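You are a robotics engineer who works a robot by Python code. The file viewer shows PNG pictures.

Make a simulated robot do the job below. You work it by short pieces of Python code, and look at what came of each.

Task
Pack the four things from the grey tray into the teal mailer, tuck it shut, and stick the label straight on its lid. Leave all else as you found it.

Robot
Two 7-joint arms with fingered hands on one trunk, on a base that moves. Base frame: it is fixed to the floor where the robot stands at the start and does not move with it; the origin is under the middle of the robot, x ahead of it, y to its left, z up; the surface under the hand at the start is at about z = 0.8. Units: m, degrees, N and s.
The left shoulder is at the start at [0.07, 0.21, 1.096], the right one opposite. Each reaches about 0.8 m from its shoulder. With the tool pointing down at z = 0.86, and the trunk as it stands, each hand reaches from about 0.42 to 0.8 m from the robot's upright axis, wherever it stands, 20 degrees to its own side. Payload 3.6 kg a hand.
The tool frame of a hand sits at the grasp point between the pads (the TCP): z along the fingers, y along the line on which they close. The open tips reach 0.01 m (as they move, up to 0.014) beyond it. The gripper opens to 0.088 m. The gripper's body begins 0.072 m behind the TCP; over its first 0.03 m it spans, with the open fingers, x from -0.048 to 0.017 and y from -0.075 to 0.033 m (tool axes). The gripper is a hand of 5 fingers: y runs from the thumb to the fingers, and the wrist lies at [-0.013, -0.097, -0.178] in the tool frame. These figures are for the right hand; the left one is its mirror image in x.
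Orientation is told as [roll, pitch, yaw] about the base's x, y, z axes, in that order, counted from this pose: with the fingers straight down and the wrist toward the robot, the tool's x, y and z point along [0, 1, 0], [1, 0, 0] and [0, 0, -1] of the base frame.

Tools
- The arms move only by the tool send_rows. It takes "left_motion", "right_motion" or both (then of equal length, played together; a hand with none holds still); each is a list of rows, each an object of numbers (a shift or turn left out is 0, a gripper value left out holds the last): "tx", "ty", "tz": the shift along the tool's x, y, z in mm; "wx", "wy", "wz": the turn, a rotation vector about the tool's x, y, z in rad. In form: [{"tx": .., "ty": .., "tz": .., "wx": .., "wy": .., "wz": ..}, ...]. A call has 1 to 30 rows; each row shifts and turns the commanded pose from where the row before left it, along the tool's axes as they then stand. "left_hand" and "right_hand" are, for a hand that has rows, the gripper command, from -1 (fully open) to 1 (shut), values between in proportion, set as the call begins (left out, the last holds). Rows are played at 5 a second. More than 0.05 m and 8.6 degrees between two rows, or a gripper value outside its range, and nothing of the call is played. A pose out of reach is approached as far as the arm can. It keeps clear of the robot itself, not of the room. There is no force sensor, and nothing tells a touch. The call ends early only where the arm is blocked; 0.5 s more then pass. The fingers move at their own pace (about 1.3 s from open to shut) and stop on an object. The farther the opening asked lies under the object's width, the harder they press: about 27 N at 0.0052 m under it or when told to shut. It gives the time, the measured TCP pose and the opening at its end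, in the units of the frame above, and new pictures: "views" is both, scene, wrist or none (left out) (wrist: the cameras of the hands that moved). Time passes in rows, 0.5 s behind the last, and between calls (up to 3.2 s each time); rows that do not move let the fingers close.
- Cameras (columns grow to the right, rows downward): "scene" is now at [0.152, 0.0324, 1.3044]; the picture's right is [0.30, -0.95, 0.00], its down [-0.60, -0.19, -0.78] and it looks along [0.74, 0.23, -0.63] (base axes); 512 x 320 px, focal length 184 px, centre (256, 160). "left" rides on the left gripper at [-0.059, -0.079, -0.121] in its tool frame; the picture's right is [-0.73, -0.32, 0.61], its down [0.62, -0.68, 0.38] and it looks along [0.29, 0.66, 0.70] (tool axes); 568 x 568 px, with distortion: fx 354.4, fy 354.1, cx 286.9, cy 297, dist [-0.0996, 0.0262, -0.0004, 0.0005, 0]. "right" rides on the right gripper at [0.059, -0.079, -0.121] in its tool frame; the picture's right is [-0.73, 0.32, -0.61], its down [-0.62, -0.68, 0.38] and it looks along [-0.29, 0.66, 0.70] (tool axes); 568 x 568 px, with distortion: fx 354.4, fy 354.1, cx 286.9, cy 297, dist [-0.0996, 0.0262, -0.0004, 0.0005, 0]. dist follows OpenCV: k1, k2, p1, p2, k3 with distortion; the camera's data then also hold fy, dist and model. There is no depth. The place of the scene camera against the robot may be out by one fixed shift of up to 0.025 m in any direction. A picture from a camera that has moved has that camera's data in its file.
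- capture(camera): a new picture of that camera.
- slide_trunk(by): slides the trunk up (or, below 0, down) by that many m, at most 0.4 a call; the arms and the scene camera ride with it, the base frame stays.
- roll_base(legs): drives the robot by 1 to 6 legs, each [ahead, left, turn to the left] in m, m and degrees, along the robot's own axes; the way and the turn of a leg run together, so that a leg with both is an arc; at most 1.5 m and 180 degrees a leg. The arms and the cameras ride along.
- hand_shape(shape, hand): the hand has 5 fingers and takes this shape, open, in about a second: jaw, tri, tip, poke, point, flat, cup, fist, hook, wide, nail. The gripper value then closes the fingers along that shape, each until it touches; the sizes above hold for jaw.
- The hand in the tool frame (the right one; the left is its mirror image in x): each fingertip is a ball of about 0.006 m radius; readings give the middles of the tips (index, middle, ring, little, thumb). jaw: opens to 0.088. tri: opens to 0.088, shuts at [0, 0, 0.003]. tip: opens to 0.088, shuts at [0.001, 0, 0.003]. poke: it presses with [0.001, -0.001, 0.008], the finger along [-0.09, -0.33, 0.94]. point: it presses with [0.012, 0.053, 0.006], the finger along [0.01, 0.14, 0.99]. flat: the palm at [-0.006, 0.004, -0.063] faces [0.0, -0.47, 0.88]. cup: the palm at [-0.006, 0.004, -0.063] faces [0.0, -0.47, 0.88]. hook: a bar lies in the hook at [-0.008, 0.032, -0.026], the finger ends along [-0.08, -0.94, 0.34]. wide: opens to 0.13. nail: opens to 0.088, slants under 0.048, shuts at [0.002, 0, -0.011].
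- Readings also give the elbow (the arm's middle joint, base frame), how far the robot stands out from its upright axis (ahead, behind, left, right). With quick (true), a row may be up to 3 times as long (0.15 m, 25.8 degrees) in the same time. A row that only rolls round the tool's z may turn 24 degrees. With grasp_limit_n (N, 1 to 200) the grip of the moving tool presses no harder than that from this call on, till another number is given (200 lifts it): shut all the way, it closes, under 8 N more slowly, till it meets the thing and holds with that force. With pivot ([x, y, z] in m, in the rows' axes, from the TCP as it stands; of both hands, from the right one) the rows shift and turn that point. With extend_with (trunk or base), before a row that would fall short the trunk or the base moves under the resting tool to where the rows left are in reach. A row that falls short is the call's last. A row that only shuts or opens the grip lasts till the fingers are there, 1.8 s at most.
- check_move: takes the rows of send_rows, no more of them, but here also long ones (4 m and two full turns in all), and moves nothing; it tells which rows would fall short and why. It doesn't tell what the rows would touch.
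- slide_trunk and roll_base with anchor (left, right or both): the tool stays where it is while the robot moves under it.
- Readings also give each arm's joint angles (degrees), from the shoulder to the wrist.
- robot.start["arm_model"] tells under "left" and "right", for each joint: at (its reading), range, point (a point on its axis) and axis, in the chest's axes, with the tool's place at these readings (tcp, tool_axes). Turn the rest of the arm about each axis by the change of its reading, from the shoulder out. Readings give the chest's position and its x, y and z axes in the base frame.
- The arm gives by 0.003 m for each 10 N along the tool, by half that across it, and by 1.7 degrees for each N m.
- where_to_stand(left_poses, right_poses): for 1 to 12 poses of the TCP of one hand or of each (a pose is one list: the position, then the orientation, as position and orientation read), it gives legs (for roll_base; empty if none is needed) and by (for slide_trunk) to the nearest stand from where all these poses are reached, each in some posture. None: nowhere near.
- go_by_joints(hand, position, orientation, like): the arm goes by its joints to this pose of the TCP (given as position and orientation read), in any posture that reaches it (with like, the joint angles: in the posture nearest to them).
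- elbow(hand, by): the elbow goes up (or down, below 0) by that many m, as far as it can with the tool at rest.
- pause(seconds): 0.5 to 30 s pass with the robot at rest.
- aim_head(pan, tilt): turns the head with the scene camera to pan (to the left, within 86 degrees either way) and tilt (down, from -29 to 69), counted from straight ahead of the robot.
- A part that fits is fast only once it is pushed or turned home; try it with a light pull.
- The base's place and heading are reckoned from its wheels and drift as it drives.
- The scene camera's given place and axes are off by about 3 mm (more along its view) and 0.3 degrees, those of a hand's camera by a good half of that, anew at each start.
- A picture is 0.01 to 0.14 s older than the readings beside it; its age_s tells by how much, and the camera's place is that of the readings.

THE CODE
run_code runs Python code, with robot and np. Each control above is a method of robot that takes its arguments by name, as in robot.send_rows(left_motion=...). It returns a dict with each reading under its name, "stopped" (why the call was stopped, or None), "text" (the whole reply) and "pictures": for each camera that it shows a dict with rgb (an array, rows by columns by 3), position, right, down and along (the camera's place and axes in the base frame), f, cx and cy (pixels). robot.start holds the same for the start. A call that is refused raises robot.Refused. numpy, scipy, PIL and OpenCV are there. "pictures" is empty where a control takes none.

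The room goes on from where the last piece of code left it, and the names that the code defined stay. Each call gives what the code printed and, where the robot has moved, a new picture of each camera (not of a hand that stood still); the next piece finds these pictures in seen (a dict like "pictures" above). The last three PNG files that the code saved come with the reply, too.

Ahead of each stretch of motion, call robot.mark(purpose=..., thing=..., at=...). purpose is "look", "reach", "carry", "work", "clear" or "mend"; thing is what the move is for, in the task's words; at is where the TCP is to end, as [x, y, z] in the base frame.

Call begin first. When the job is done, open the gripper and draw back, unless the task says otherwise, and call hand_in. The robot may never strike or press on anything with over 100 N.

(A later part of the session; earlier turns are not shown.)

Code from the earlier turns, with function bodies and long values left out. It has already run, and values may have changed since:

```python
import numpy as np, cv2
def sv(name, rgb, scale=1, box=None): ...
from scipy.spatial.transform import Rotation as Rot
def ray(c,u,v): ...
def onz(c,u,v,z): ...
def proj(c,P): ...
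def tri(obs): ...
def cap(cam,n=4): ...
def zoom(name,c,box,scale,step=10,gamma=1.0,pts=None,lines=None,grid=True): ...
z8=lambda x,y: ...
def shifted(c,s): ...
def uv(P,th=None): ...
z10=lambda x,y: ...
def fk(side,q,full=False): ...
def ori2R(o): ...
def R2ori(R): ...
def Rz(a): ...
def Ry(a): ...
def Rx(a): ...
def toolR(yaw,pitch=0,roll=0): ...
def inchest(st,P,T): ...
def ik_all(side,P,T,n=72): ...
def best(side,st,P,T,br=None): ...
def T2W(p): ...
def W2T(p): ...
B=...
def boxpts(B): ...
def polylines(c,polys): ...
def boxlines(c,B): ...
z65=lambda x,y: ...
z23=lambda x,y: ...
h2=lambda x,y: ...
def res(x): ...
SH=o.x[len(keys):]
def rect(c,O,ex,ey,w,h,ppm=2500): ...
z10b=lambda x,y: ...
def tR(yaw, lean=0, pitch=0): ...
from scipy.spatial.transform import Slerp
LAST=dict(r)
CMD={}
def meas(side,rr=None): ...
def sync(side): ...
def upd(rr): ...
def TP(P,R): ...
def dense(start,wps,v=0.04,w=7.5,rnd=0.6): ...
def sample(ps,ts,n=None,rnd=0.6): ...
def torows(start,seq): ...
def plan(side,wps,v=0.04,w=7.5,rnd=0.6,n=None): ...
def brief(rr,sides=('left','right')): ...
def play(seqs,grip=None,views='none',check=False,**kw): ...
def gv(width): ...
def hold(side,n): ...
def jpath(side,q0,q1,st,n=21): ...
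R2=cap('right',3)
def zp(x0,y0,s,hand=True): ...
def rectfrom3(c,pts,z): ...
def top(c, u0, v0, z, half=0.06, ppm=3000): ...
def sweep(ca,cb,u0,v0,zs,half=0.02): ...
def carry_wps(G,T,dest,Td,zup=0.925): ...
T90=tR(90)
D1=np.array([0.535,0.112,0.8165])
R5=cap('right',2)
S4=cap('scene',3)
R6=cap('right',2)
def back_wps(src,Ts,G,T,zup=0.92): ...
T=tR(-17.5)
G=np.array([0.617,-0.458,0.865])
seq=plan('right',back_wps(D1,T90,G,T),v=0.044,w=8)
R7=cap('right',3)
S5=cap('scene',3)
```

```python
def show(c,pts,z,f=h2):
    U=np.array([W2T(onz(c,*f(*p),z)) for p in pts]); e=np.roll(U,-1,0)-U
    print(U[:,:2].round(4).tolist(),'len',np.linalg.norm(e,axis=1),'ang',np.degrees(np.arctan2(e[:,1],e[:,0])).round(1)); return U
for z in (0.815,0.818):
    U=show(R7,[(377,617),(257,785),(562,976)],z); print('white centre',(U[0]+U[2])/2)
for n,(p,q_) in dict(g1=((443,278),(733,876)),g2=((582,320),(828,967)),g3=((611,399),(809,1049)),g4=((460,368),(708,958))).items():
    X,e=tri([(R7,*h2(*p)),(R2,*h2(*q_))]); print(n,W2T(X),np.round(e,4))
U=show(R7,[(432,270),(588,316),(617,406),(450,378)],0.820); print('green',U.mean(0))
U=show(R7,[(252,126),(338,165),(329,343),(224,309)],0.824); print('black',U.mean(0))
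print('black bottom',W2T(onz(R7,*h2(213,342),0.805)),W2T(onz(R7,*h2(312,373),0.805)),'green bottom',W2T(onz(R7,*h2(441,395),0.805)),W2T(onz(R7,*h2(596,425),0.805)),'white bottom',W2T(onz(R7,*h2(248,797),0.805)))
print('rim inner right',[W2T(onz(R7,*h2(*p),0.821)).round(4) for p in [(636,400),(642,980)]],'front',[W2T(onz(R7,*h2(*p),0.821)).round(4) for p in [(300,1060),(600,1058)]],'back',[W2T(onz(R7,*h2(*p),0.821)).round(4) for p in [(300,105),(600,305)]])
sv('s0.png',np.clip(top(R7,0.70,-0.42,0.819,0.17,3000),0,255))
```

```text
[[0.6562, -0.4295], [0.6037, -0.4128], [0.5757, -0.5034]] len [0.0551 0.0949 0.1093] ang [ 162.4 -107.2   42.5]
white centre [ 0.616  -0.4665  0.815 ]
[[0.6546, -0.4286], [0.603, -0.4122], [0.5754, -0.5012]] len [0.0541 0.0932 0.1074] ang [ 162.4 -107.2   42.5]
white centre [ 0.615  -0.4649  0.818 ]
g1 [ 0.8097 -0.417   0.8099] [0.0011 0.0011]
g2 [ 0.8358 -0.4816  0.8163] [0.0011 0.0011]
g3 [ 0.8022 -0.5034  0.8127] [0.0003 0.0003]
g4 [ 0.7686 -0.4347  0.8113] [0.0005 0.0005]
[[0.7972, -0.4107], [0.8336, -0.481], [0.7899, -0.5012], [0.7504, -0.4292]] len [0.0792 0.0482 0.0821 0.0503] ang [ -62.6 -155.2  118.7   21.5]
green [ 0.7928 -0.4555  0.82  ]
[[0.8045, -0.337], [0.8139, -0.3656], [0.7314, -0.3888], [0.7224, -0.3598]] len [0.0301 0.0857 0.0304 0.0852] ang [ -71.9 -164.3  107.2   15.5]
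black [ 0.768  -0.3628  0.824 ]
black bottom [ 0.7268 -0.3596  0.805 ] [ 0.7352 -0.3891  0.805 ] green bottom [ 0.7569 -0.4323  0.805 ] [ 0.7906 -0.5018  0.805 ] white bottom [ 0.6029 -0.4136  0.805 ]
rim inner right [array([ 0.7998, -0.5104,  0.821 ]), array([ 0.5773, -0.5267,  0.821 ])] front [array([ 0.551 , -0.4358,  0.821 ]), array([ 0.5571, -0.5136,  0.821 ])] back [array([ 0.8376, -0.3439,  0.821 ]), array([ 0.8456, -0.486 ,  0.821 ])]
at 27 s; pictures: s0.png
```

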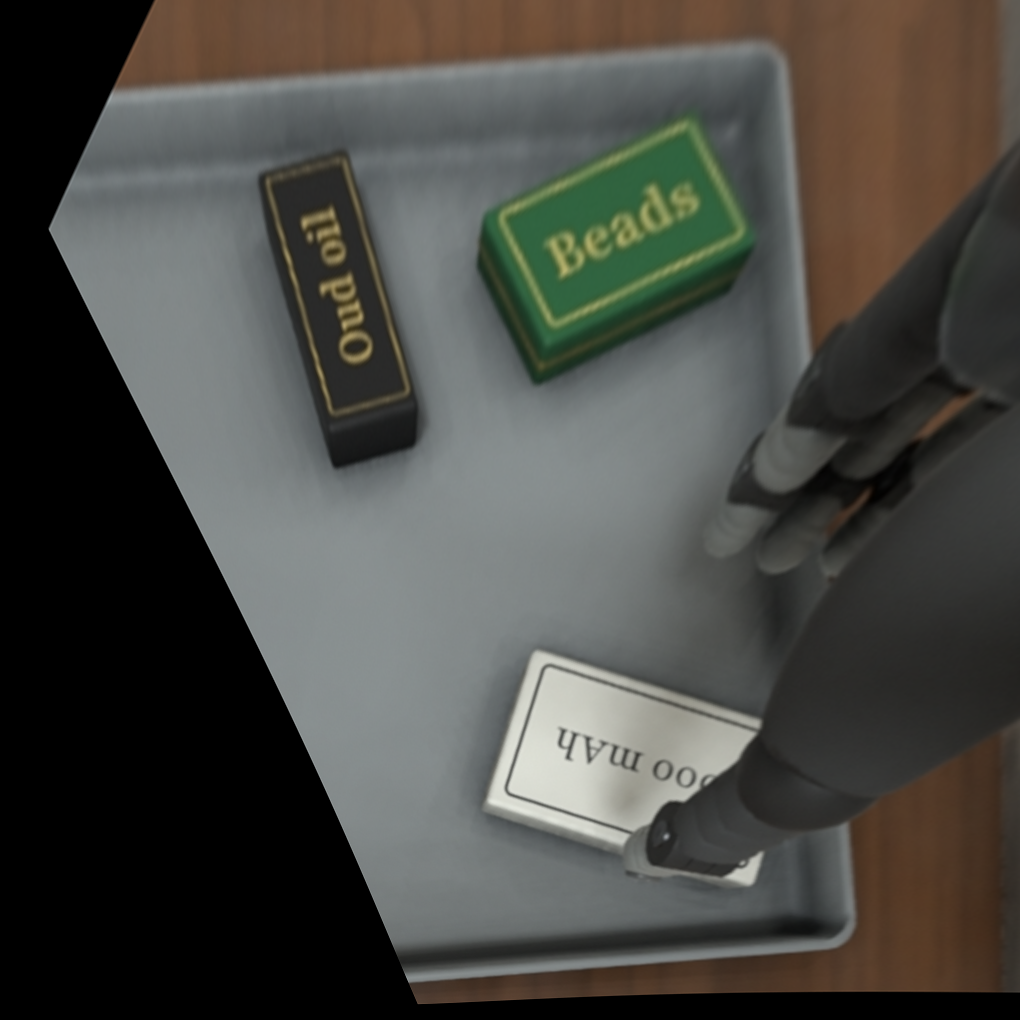

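```python
sync('right')
T=tR(-17.3); G=np.array([0.6172,-0.4610,0.8132])
r=play({'right':plan('right',[TP(G+[0,0,0.015],T),TP(G,T)+(0.012,)],v=0.03,rnd=0.5)})
r=play({'right':hold('right',1)},grip={'right':1},grasp_limit_n=16)
print(r['right_fingertips'])
R8=cap('right',2); zoom('s0.png',R8,(100,200,420,520),3.5,step=50,gamma=0.8)
```

```text
t 28.1 stopped None chest z 1.2141
  right T [ 0.6177 -0.461   0.8137] ori [ -0.4  -0.1 -17.2] w 0.0714 err mm [ 0.5 -0.   0.5] deg 0.4 q [57.3, 81.9, -97.9, 105.9, 23.1, -36.9, 83.5] elb [ 0.311 -0.536  1.174]
  NOTE ["right joints allow a turn about the tool's z of: [140.0, -20.0]"]
t 29.4 stopped None chest z 1.2141
  right T [ 0.6178 -0.4612  0.8138] ori [ -0.4  -0.1 -17.2] w 0.0519 err mm [ 0.6 -0.2  0.6] deg 0.4 q [57.4, 81.9, -97.9, 105.9, 23.2, -37.0, 83.5] elb [ 0.311 -0.536  1.174]
  NOTE ["right joints allow a turn about the tool's z of: [140.0, -20.0]"]
[[0.006, 0.0319, 0.0032], [-0.0088, 0.0317, 0.0037], [-0.0226, 0.0317, 0.0006], [-0.0359, 0.0272, -0.0104], [0.0001, -0.0329, 0.0027]]
at 29 s; pictures: scene, right, s0.png
```

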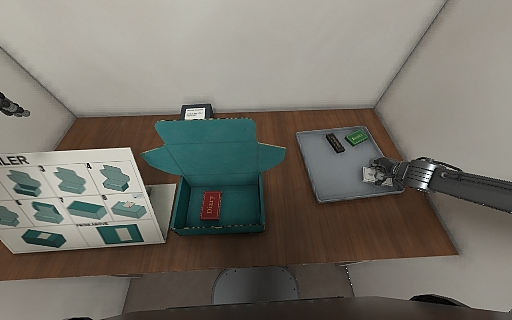

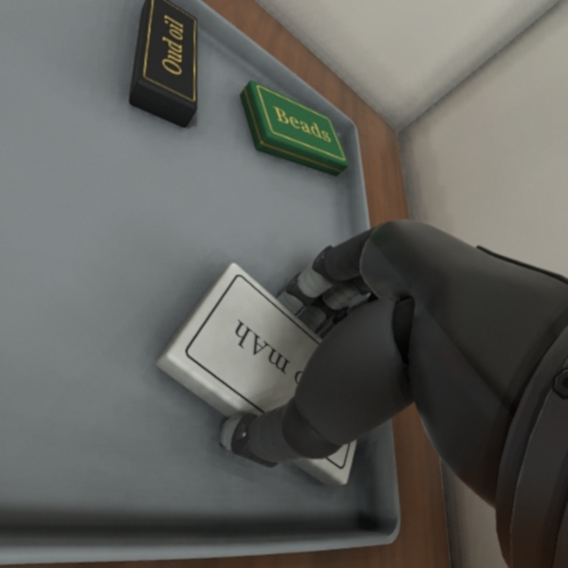

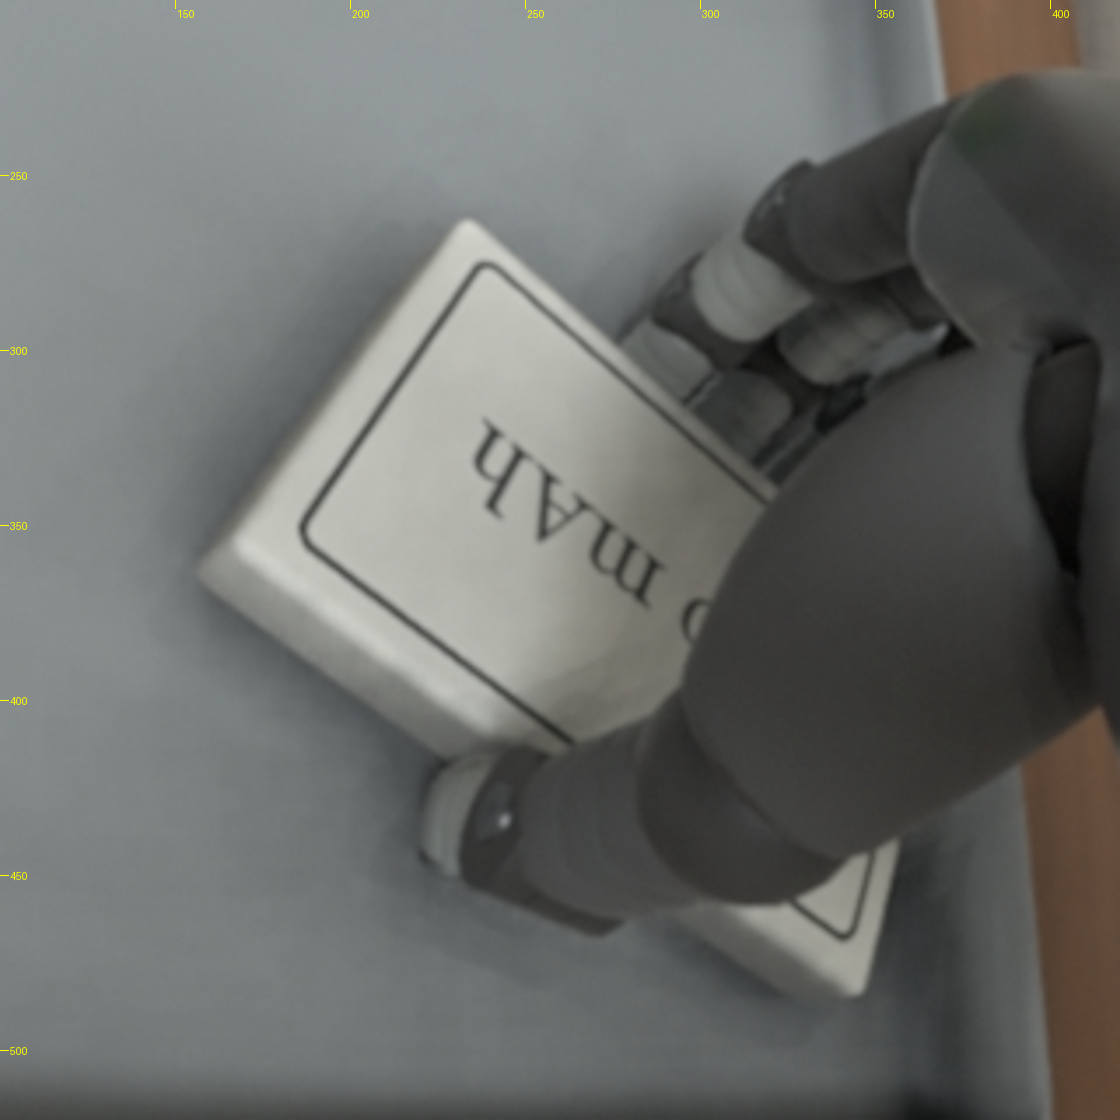

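```python
D2=np.array([0.535,0.032,0.8140])
robot.mark(purpose="carry",thing="white power bank into the teal mailer",at=[float(x) for x in T2W(D2)])
wps=carry_wps(G,T,D2,T90)+[TP(D2+[0,0,0.02],T90)+(0.035,),TP(D2,T90)+(0.015,)]
seq=plan('right',wps,v=0.044,w=8)
play({'right':seq},check=True)
r=play({'right':seq})
R9=cap('right',2); zoom('s0.png',R9,(0,0,568,568),2,step=50,gamma=0.7)
```

```text
{'right': 24} every row is in reach
right fingertips at the last pose, as now bent (base frame): [[0.501, 0.187, 0.808], [0.514, 0.19, 0.808], [0.528, 0.193, 0.81], [0.542, 0.192, 0.821], [0.52, 0.126, 0.808]]
t 34.8 stopped None chest z 1.2143
  right T [0.5351 0.0356 0.8193] ori [-0.9 -0.7 90.2] w 0.0469 err mm [0.1 3.6 5.3] deg 1.2 q [63.8, 25.5, -102.0, 106.6, 61.2, -38.1, -3.7] elb [ 0.508 -0.342  1.081]
  NOTE ["right joints allow a turn about the tool's z of: [60.0, -140.0]"]
at 35 s; pictures: scene, right, s0.png
```

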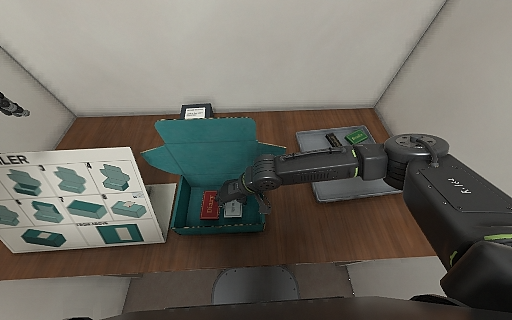

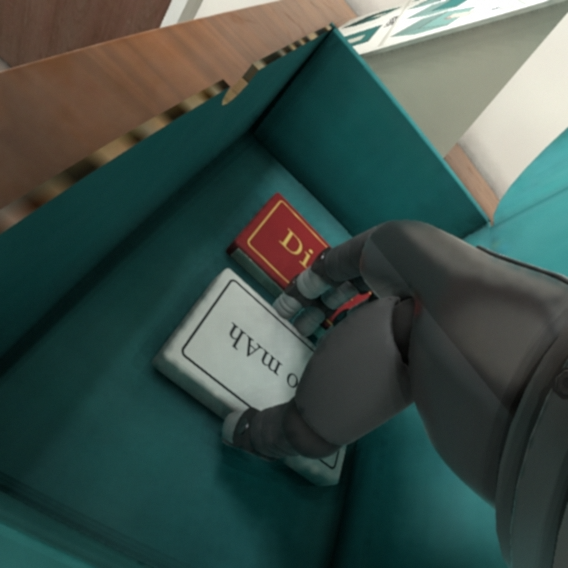

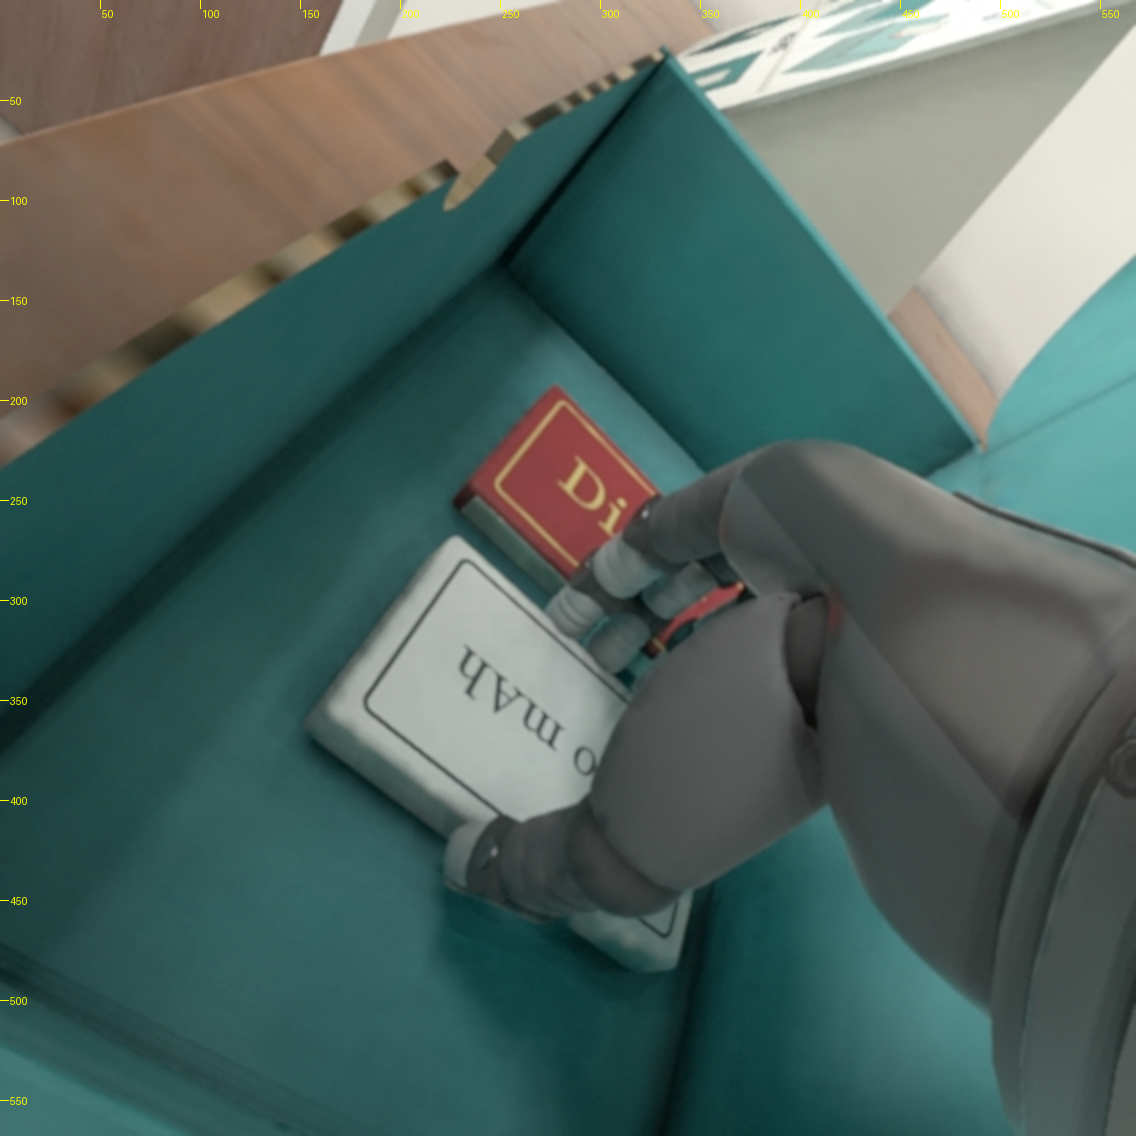

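```python
print(r['right_fingertips'])
S6=cap('scene',4); zoom('s0.png',S6,(160,140,300,250),8,step=10,gamma=0.6,lines=boxlines(shifted(S6,SH),B))
zoom('s1.png',R9,(0,0,568,568),2,step=50,gamma=0.6,lines=boxlines(R9,B))
P,R=meas('right')
for z in (0.815,0.819,0.823):
    U=show(R9,[(465,560),(367,705),(672,937)],z)
U=show(R8,[(485,265),(303,533),(850,938)],0.817,zp(100,200,3.5))
```

```text
[[0.0053, 0.0311, 0.003], [-0.0092, 0.0307, 0.0032], [-0.0233, 0.027, -0.0017], [-0.0359, 0.0282, -0.0098], [0.0009, -0.0326, 0.0037]]
[[0.4998, 0.0618], [0.4992, 0.0179], [0.5871, 0.0151]] len [0.0439 0.088  0.0991] ang [-90.8  -1.8 151.9]
[[0.499, 0.0584], [0.4984, 0.0159], [0.5835, 0.0132]] len [0.0425 0.0852 0.0959] ang [-90.8  -1.8 151.9]
[[0.4981, 0.055], [0.4976, 0.0138], [0.5799, 0.0112]] len [0.0411 0.0824 0.0927] ang [-90.8  -1.8 151.9]
[[0.6491, -0.4337], [0.6074, -0.4198], [0.5806, -0.4997]] len [0.0439 0.0842 0.0951] ang [ 161.6 -108.6   43.9]
at 35 s; pictures: s0.png, s1.png
```

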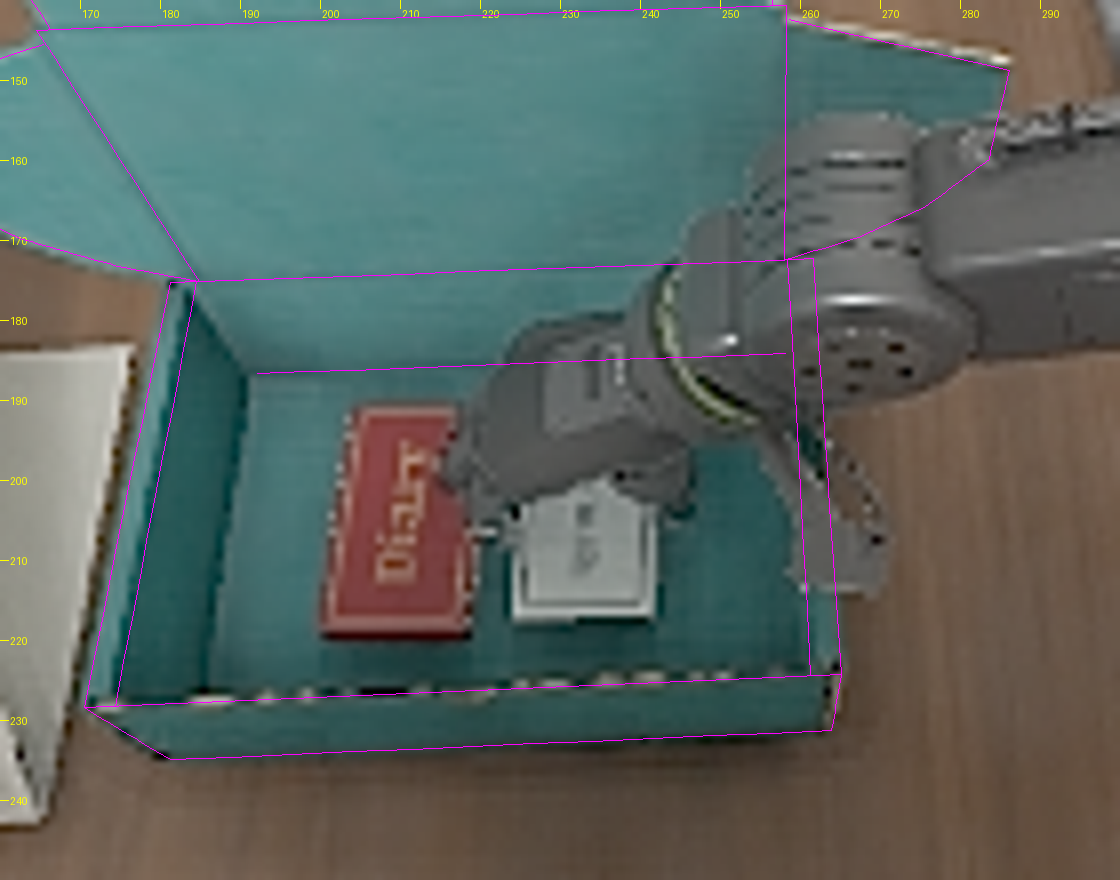

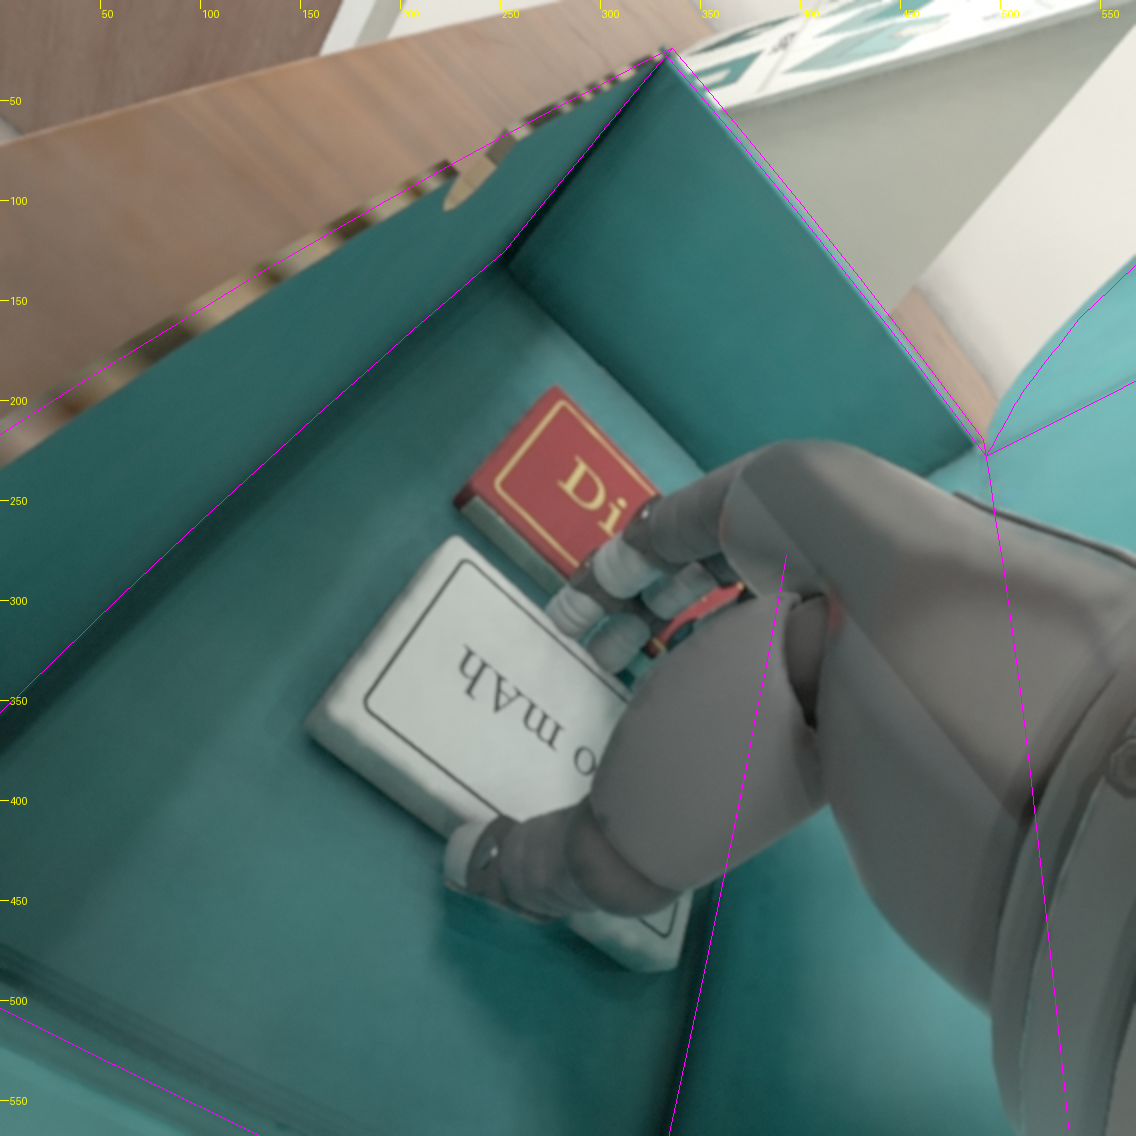

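```python
def now():
    rr=robot.capture(camera='scene'); 
    if 'right_position' in rr: upd(rr)
    return rr
rr=now(); print(rr.keys()); print(rr['text'])
print(W2T(R9['position']), W2T(P+R@np.array([0.059,-0.079,-0.121])))
print(robot.check_move(right_motion=[dict(tz=0.01)])['text'])
```

```text
dict_keys(['stopped', 'text', 'taken', 'pictures'])
taken
[ 0.4743 -0.0449  0.9395] [ 0.4745 -0.0451  0.9384]
every row is in reach
right fingertips at the last pose, as now bent (base frame): [[0.501, 0.186, 0.808], [0.514, 0.189, 0.808], [0.529, 0.189, 0.813], [0.541, 0.193, 0.821], [0.519, 0.126, 0.808]]
at 35 s; pictures: scene
```

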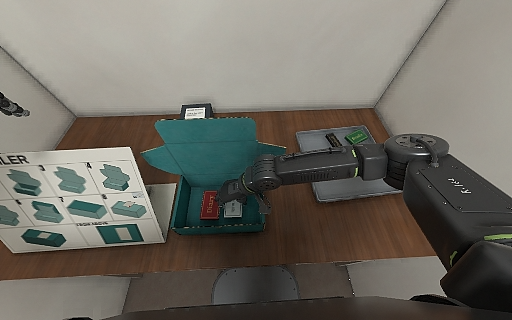

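```python
robot.mark(purpose="clear",thing="white power bank",at=[float(x) for x in T2W([D2[0],D2[1],0.92])])
CMD['right']=TP([0.535,0.032,0.811],Rx(-0.4)@T90)
r=play({'right':[TP([0.535,0.033,0.816],T90),TP([0.535,0.033,0.819],T90),TP([0.535,0.033,0.819],T90)]},grip={'right':gv(0.066)})
T=tR(27); G=np.array([0.7915,-0.4500,0.865])
robot.mark(purpose="reach",thing="green beads box",at=[float(x) for x in T2W([G[0],G[1],0.815])])
seq=plan('right',back_wps(D2,T90,G,T),v=0.044,w=8)
play({'right':seq},check=True)
r=play({'right':seq},grip={'right':gv(0.066)})
R10=cap('right',3); zoom('s0.png',R10,(0,0,568,568),2,step=50,gamma=0.9)
S7=cap('scene',3); zoom('s1.png',S7,(160,90,420,250),4.5,step=20,gamma=0.7)
```

```text
t 36.1 stopped None chest z 1.2143
  right T [0.5359 0.0347 0.82  ] ori [-0.2  0.  90.3] w 0.0675 err mm [0.9 1.7 1. ] deg 0.4 q [64.2, 25.4, -102.1, 106.4, 62.5, -38.8, -4.0] elb [ 0.51  -0.34   1.083]
  NOTE ["right joints allow a turn about the tool's z of: [60.0, -140.0]"]
{'right': 19} every row is in reach
right fingertips at the last pose, as now bent (base frame): [[0.901, -0.223, 0.861], [0.91, -0.234, 0.862], [0.921, -0.243, 0.865], [0.928, -0.254, 0.877], [0.844, -0.278, 0.861]]
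t 40.5 stopped None chest z 1.2112
  right T [ 0.7914 -0.4489  0.8651] ori [ 0.2 -0.3 27.1] w 0.0676 err mm [-0.1  1.1  0.1] deg 0.4 q [68.7, 55.9, -88.0, 54.9, 115.8, -39.5, -44.0] elb [ 0.436 -0.473  1.138]
  NOTE ["right joints allow a turn about the tool's z of: [10.0, -20.0]"]
at 40 s; pictures: scene, right, s0.png, s1.png
```

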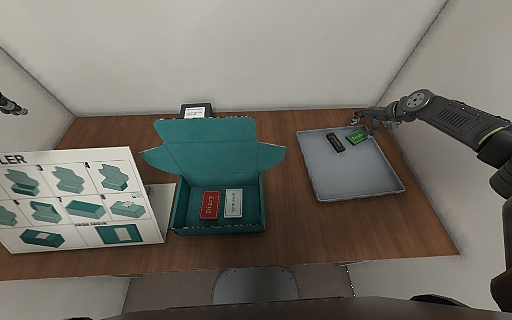

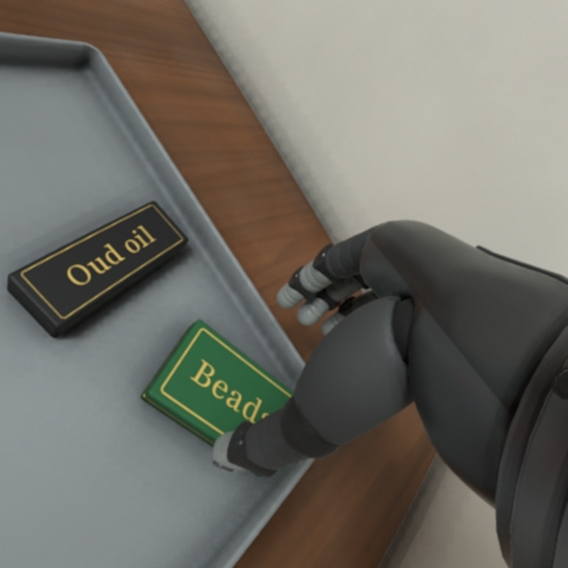

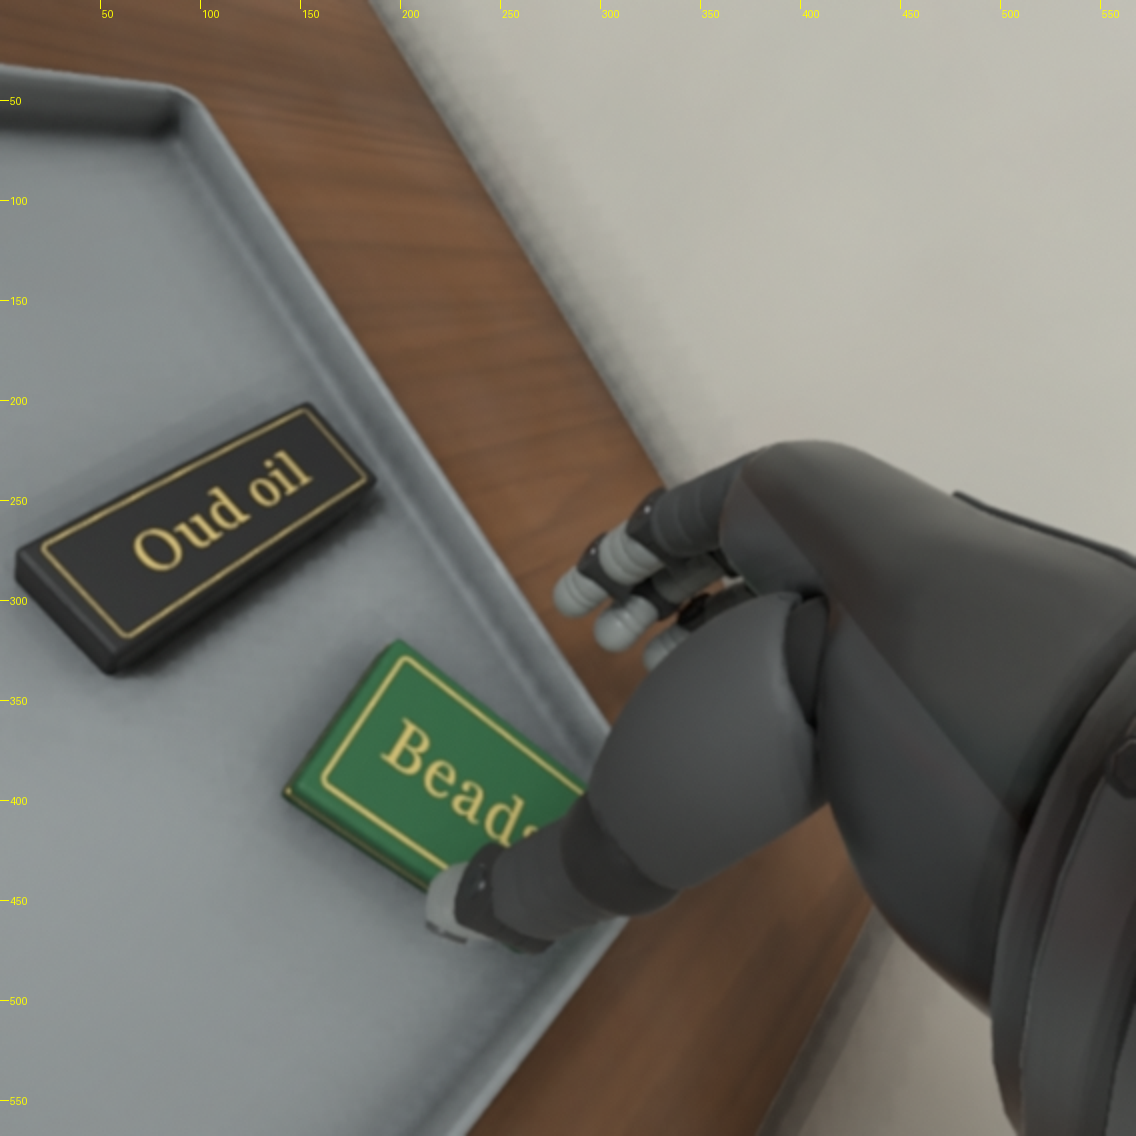

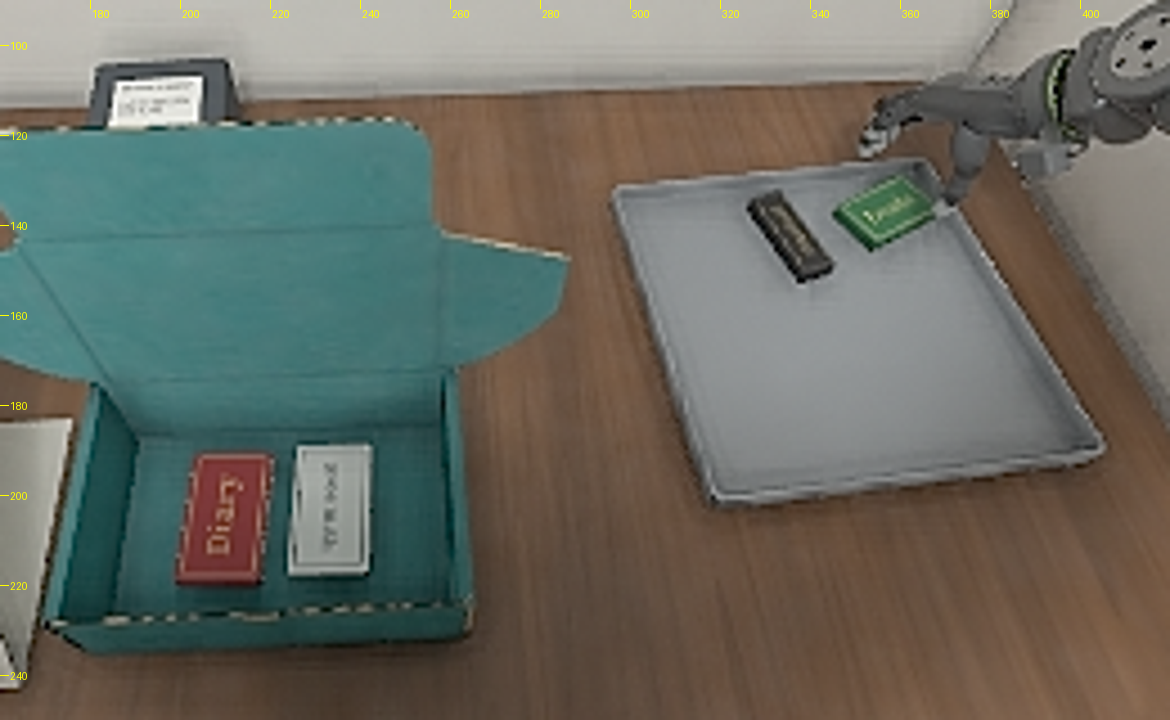

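```python
for n,(p,q_) in dict(g1=((443,278),(404,657)),g4=((460,368),(322,780)),b1=((258,133),(306,408)),b2=((334,170),(367,479)),b3=((324,333),(127,637)),b4=((233,302),(42,549)),bb=((312,373),(112,676)),bb2=((213,342),(14,578)),gb=((441,395),(282,796))).items():
    X,e=tri([(R7,*h2(*p)),(R10,*h2(*q_))]); print(n,W2T(X),np.round(e,4))
U=show(R10,[(297,784),(400,639),(588,778)],0.818)
U=show(R10,[(306,408),(367,479),(127,637),(42,549)],0.822); print(U.mean(0))
print('rim back inner',[W2T(onz(R10,*h2(*p),0.821)).round(4) for p in [(400,425),(600,722)]],'right',[W2T(onz(R10,*h2(*p),0.821)).round(4) for p in [(610,925),(470,1110)]])
sv('s0.png',np.clip(top(R10,0.78,-0.42,0.819,0.11,4000),0,255))
```

```text
g1 [ 0.7983 -0.4159  0.8189] [0.0002 0.0002]
g4 [ 0.7637 -0.4336  0.8147] [0.0003 0.0003]
b1 [ 0.8086 -0.3386  0.8205] [0.0002 0.0002]
b2 [ 0.8149 -0.3649  0.8209] [0.0003 0.0003]
b3 [ 0.738  -0.3861  0.8206] [0.0004 0.0004]
b4 [ 0.7312 -0.3603  0.8194] [0.0001 0.0001]
bb [ 0.7355 -0.3889  0.8048] [0.0001 0.0001]
bb2 [ 0.7263 -0.3596  0.8056] [0.0001 0.0001]
gb [ 0.7567 -0.4323  0.8052] [0.0001 0.0001]
[[0.7566, -0.4318], [0.8004, -0.4111], [0.8337, -0.4741]] len [0.0484 0.0713 0.0879] ang [ 25.3 -62.2 151.2]
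[[0.8076, -0.3393], [0.8143, -0.3651], [0.7378, -0.3862], [0.7306, -0.3616]] len [0.0266 0.0793 0.0256 0.0802] ang [ -75.5 -164.6  106.5   16.2]
[ 0.7726 -0.363   0.822 ]
rim back inner [array([ 0.8362, -0.3498,  0.821 ]), array([ 0.8469, -0.462 ,  0.821 ])] right [array([ 0.8111, -0.5098,  0.821 ]), array([ 0.7519, -0.5154,  0.821 ])]
at 40 s; pictures: s0.png
```

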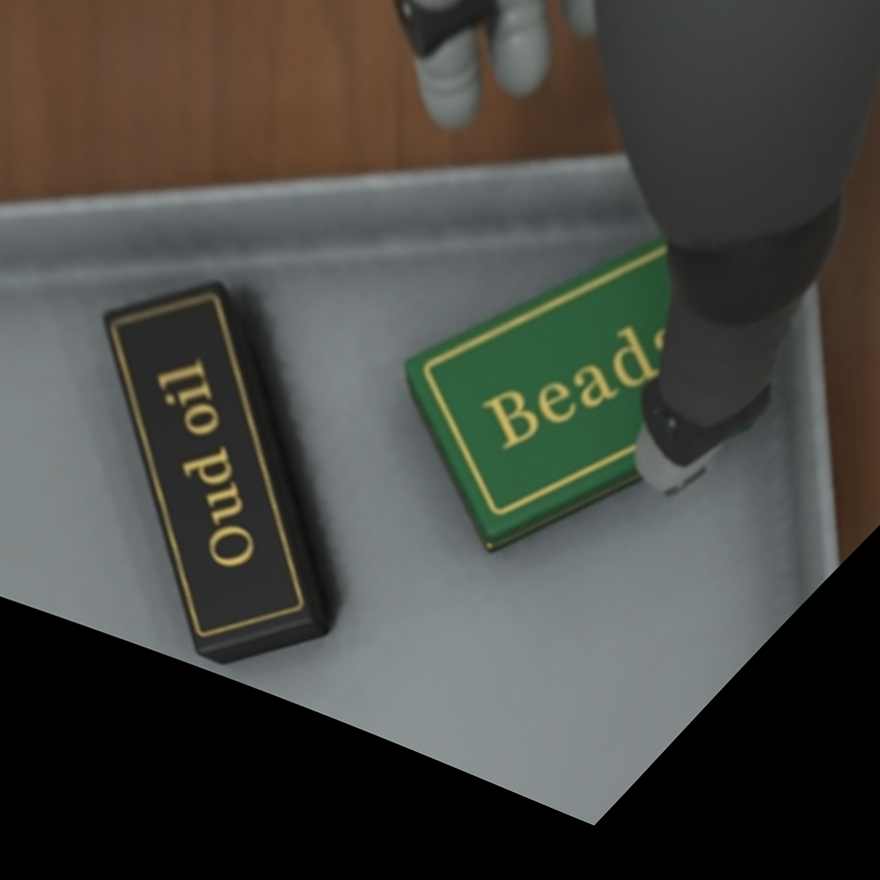

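```python
def truecmd(side):
    # commanded pose, recovered from check_move's fingertip report
    import re,json
    t=robot.check_move(**{side+'_motion':[dict(tz=0.001)]})['text']; W=np.array(json.loads(re.search(r'\[\[.*\]\]',t).group(0))); F=np.array(LAST[side+'_fingertips'])
    P,R=CMD[side]; return W2T((W-(F@R.T+P)).mean(0))*1000
print(truecmd('right'))
T=tR(26.7); G=np.array([0.7905,-0.4520,0.8142])
r=play({'right':plan('right',[TP(G+[0,0,0.018],T),TP(G,T)+(0.012,)],v=0.025,rnd=0.5)},grip={'right':gv(0.062)})
R11=cap('right',2)
r=play({'right':hold('right',1)},grip={'right':1},grasp_limit_n=12)
print(r['right_fingertips'])
R12=cap('right',2); zoom('s0.png',R11,(100,200,420,520),3,step=50,gamma=0.8); zoom('s1.png',R12,(100,200,420,520),3,step=50,gamma=0.8)
```

```text
[ 0.0173  0.771  -0.32  ]
t 42.0 stopped None chest z 1.2131
  right T [ 0.7914 -0.4523  0.8142] ori [ 0.  -0.4 26.5] w 0.0643 err mm [ 0.9 -0.3  0. ] deg 0.4 q [62.1, 49.4, -85.2, 43.4, 122.6, -37.6, -54.5] elb [ 0.449 -0.448  1.111]
  NOTE ["right joints allow a turn about the tool's z of: [10.0, -10.0]"]
t 43.4 stopped None chest z 1.2131
  right T [ 0.7927 -0.4523  0.8147] ori [ 0.2 -0.1 26.6] w 0.0488 err mm [ 2.2 -0.3  0.5] deg 0.2 q [62.2, 49.2, -85.3, 43.3, 122.5, -37.7, -54.4] elb [ 0.449 -0.448  1.111]
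  NOTE ["right joints allow a turn about the tool's z of: [10.0, -10.0]"]
[[0.0051, 0.0256, 0.0041], [-0.0099, 0.028, 0.0028], [-0.0225, 0.0266, 0.0005], [-0.035, 0.0191, -0.0103], [0.0003, -0.0344, 0.0033]]
at 43 s; pictures: scene, right, s0.png, s1.png
```

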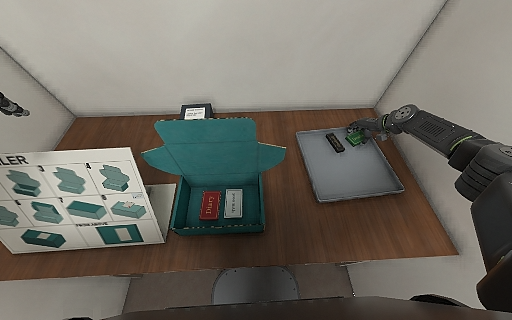

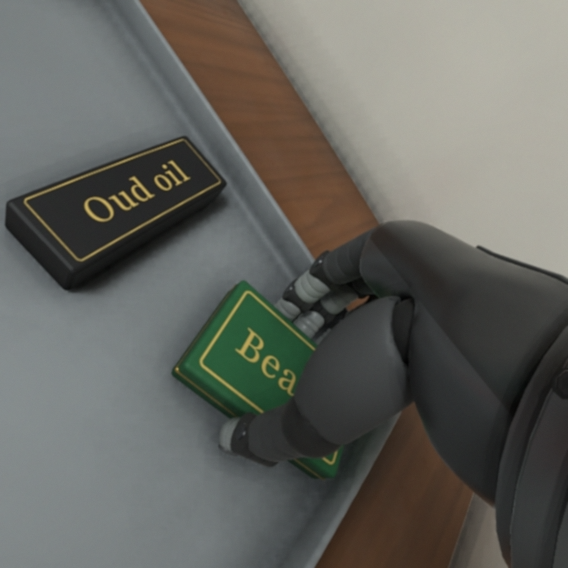

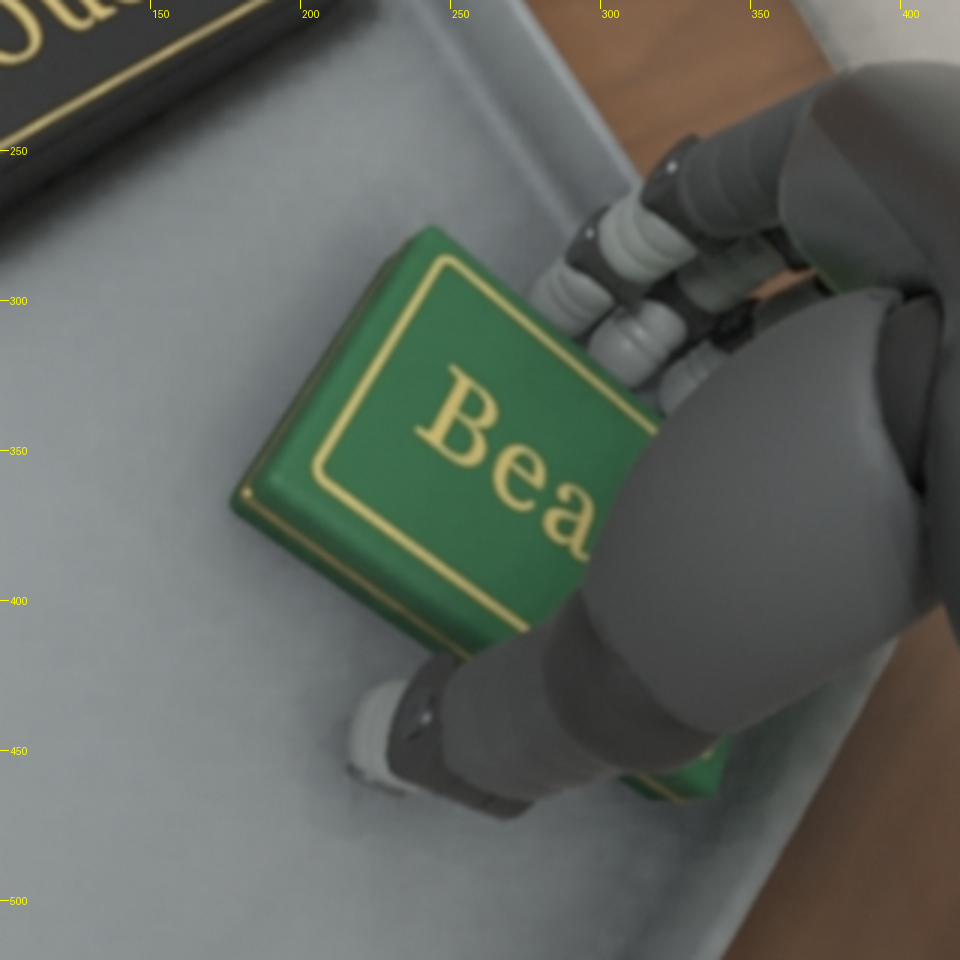

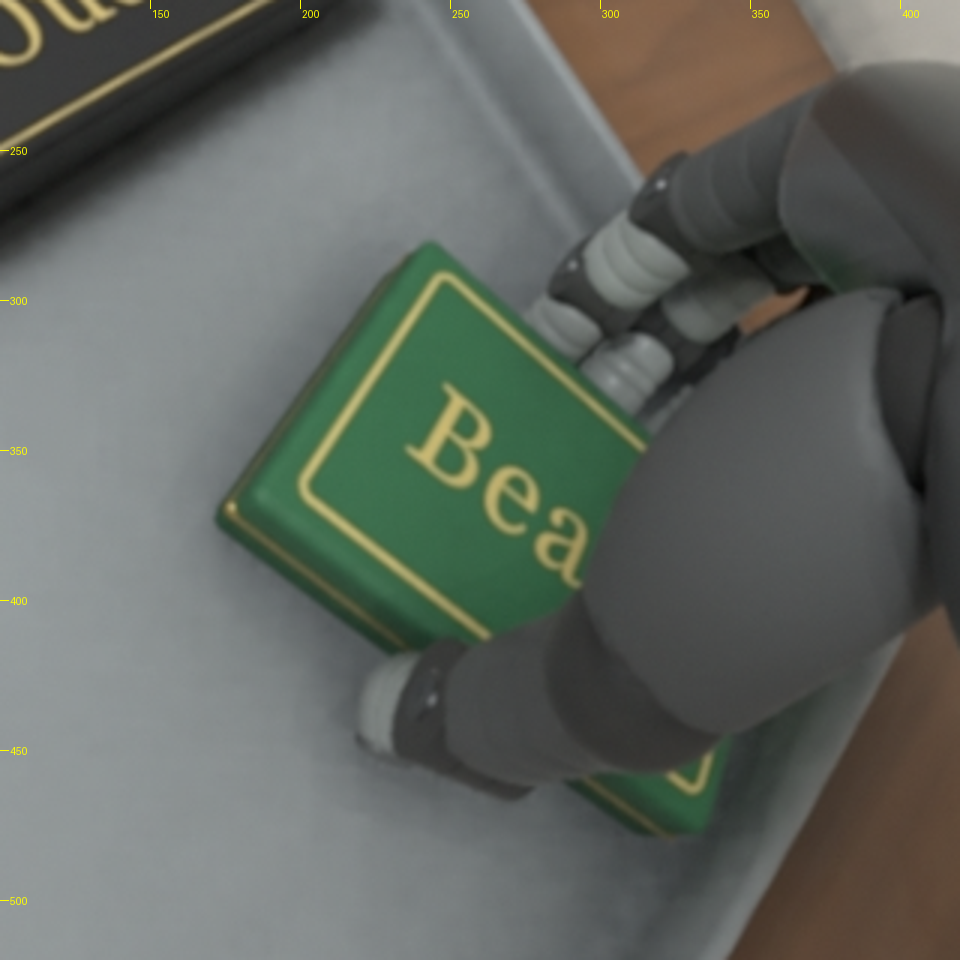

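```python
D3=np.array([0.530,0.114,0.8262])
robot.mark(purpose="carry",thing="green beads box into the teal mailer",at=[float(x) for x in T2W(D3)])
wps=carry_wps(G,T,D3,T90)+[TP(D3+[0,0,0.02],T90)+(0.035,),TP(D3,T90)+(0.015,)]
seq=plan('right',wps,v=0.044,w=8)
play({'right':seq},check=True)
r=play({'right':seq}); print(truecmd('right'))
R13=cap('right',2); zoom('s0.png',R13,(100,200,420,520),3,step=50,gamma=0.7)
```

```text
{'right': 23} every row is in reach
right fingertips at the last pose, as now bent (base frame): [[0.478, 0.26, 0.822], [0.491, 0.265, 0.823], [0.505, 0.267, 0.826], [0.519, 0.263, 0.836], [0.497, 0.202, 0.823]]
t 48.8 stopped None chest z 1.214
  right T [0.529  0.1166 0.8273] ori [-0.1  0.1 90.1] w 0.0422 err mm [-1.   2.6  1.1] deg 0.2 q [64.4, 11.1, -101.3, 97.6, 60.4, -41.5, 3.0] elb [ 0.527 -0.267  1.074]
  NOTE ["right joints allow a turn about the tool's z of: [60.0, -100.0]"]
[ 0.2739  1.4447 -0.58  ]
at 49 s; pictures: scene, right, s0.png
```

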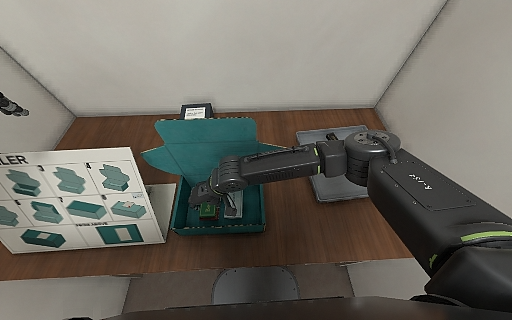

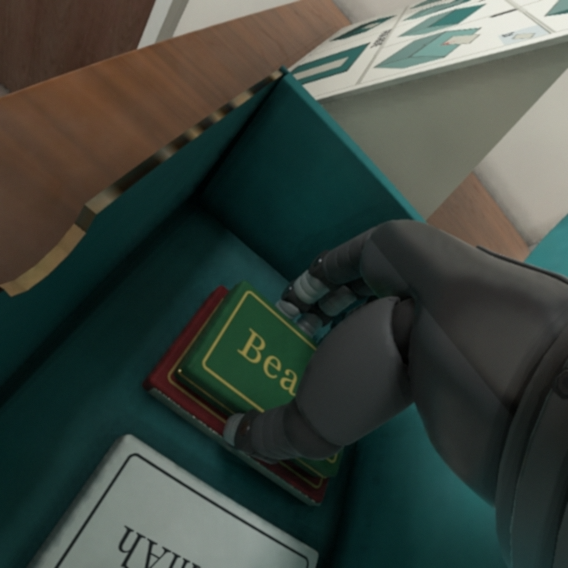

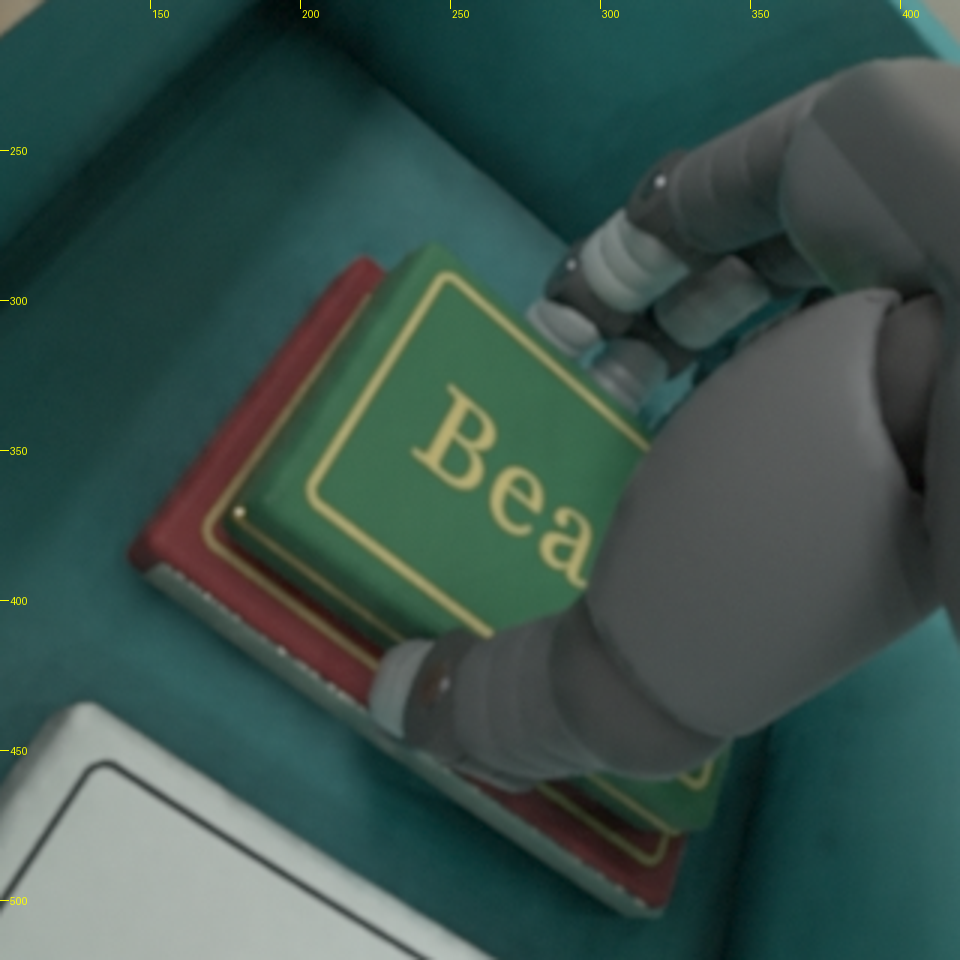

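```python
def stand():
    ax=np.array(LAST['chest axes']); c=W2T(LAST['chest position']); return (c[0],c[1],np.degrees(np.arctan2(ax[0][1],ax[0][0]))-13.5,c[2])
print(stand())
for yaw,l in [(105.4,0),(105.4,10),(105.4,15),(105.4,20),(105.4,25),(100,15),(-74.6,0)]:
    b=best('right',stand(),[0.773,-0.3625,0.816],tR(yaw,l),-1); print(yaw,l,None if b is None else (b[0].round(0),b[1].round(2),round(b[2])))
T=tR(105.4,18); G=np.array([0.770,-0.3635,0.865])
wps=[TP([D3[0],D3[1],0.915],T90),TP([D3[0],-0.07,0.925],T90),TP([0.55,-0.20,0.92],tR(94,5)),TP(G,T),TP(G-[0,0,0.049],T)]
play({'right':plan('right',wps,v=0.044,w=8)},check=True)
```

```text
(np.float64(0.18197072368798975), np.float64(-0.0246616244491169), np.float64(0.21524260475739432), np.float64(1.214))
105.4 0 None
105.4 10 None
105.4 15 None
105.4 20 (array([  69.,   36., -103.,   26.,  150.,  -72., -141.]), array([ 0.5 , -0.39,  1.11]), 9)
105.4 25 (array([  67.,   41.,  -97.,   35.,  147.,  -66., -142.]), array([ 0.48, -0.41,  1.11]), 15)
100 15 (array([  70.,   34., -109.,   24.,  153.,  -71., -134.]), array([ 0.5 , -0.38,  1.11]), 10)
-74.6 0 (array([  87.,   29., -133.,   66.,   69.,  -67.,  128.]), array([ 0.53, -0.37,  1.18]), 14)
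{'right': 20} every row is in reach
right fingertips at the last pose, as now bent (base frame): [[0.818, -0.152, 0.811], [0.829, -0.145, 0.815], [0.841, -0.14, 0.823], [0.851, -0.14, 0.836], [0.85, -0.2, 0.812]]
at 49 s; pictures: scene
```

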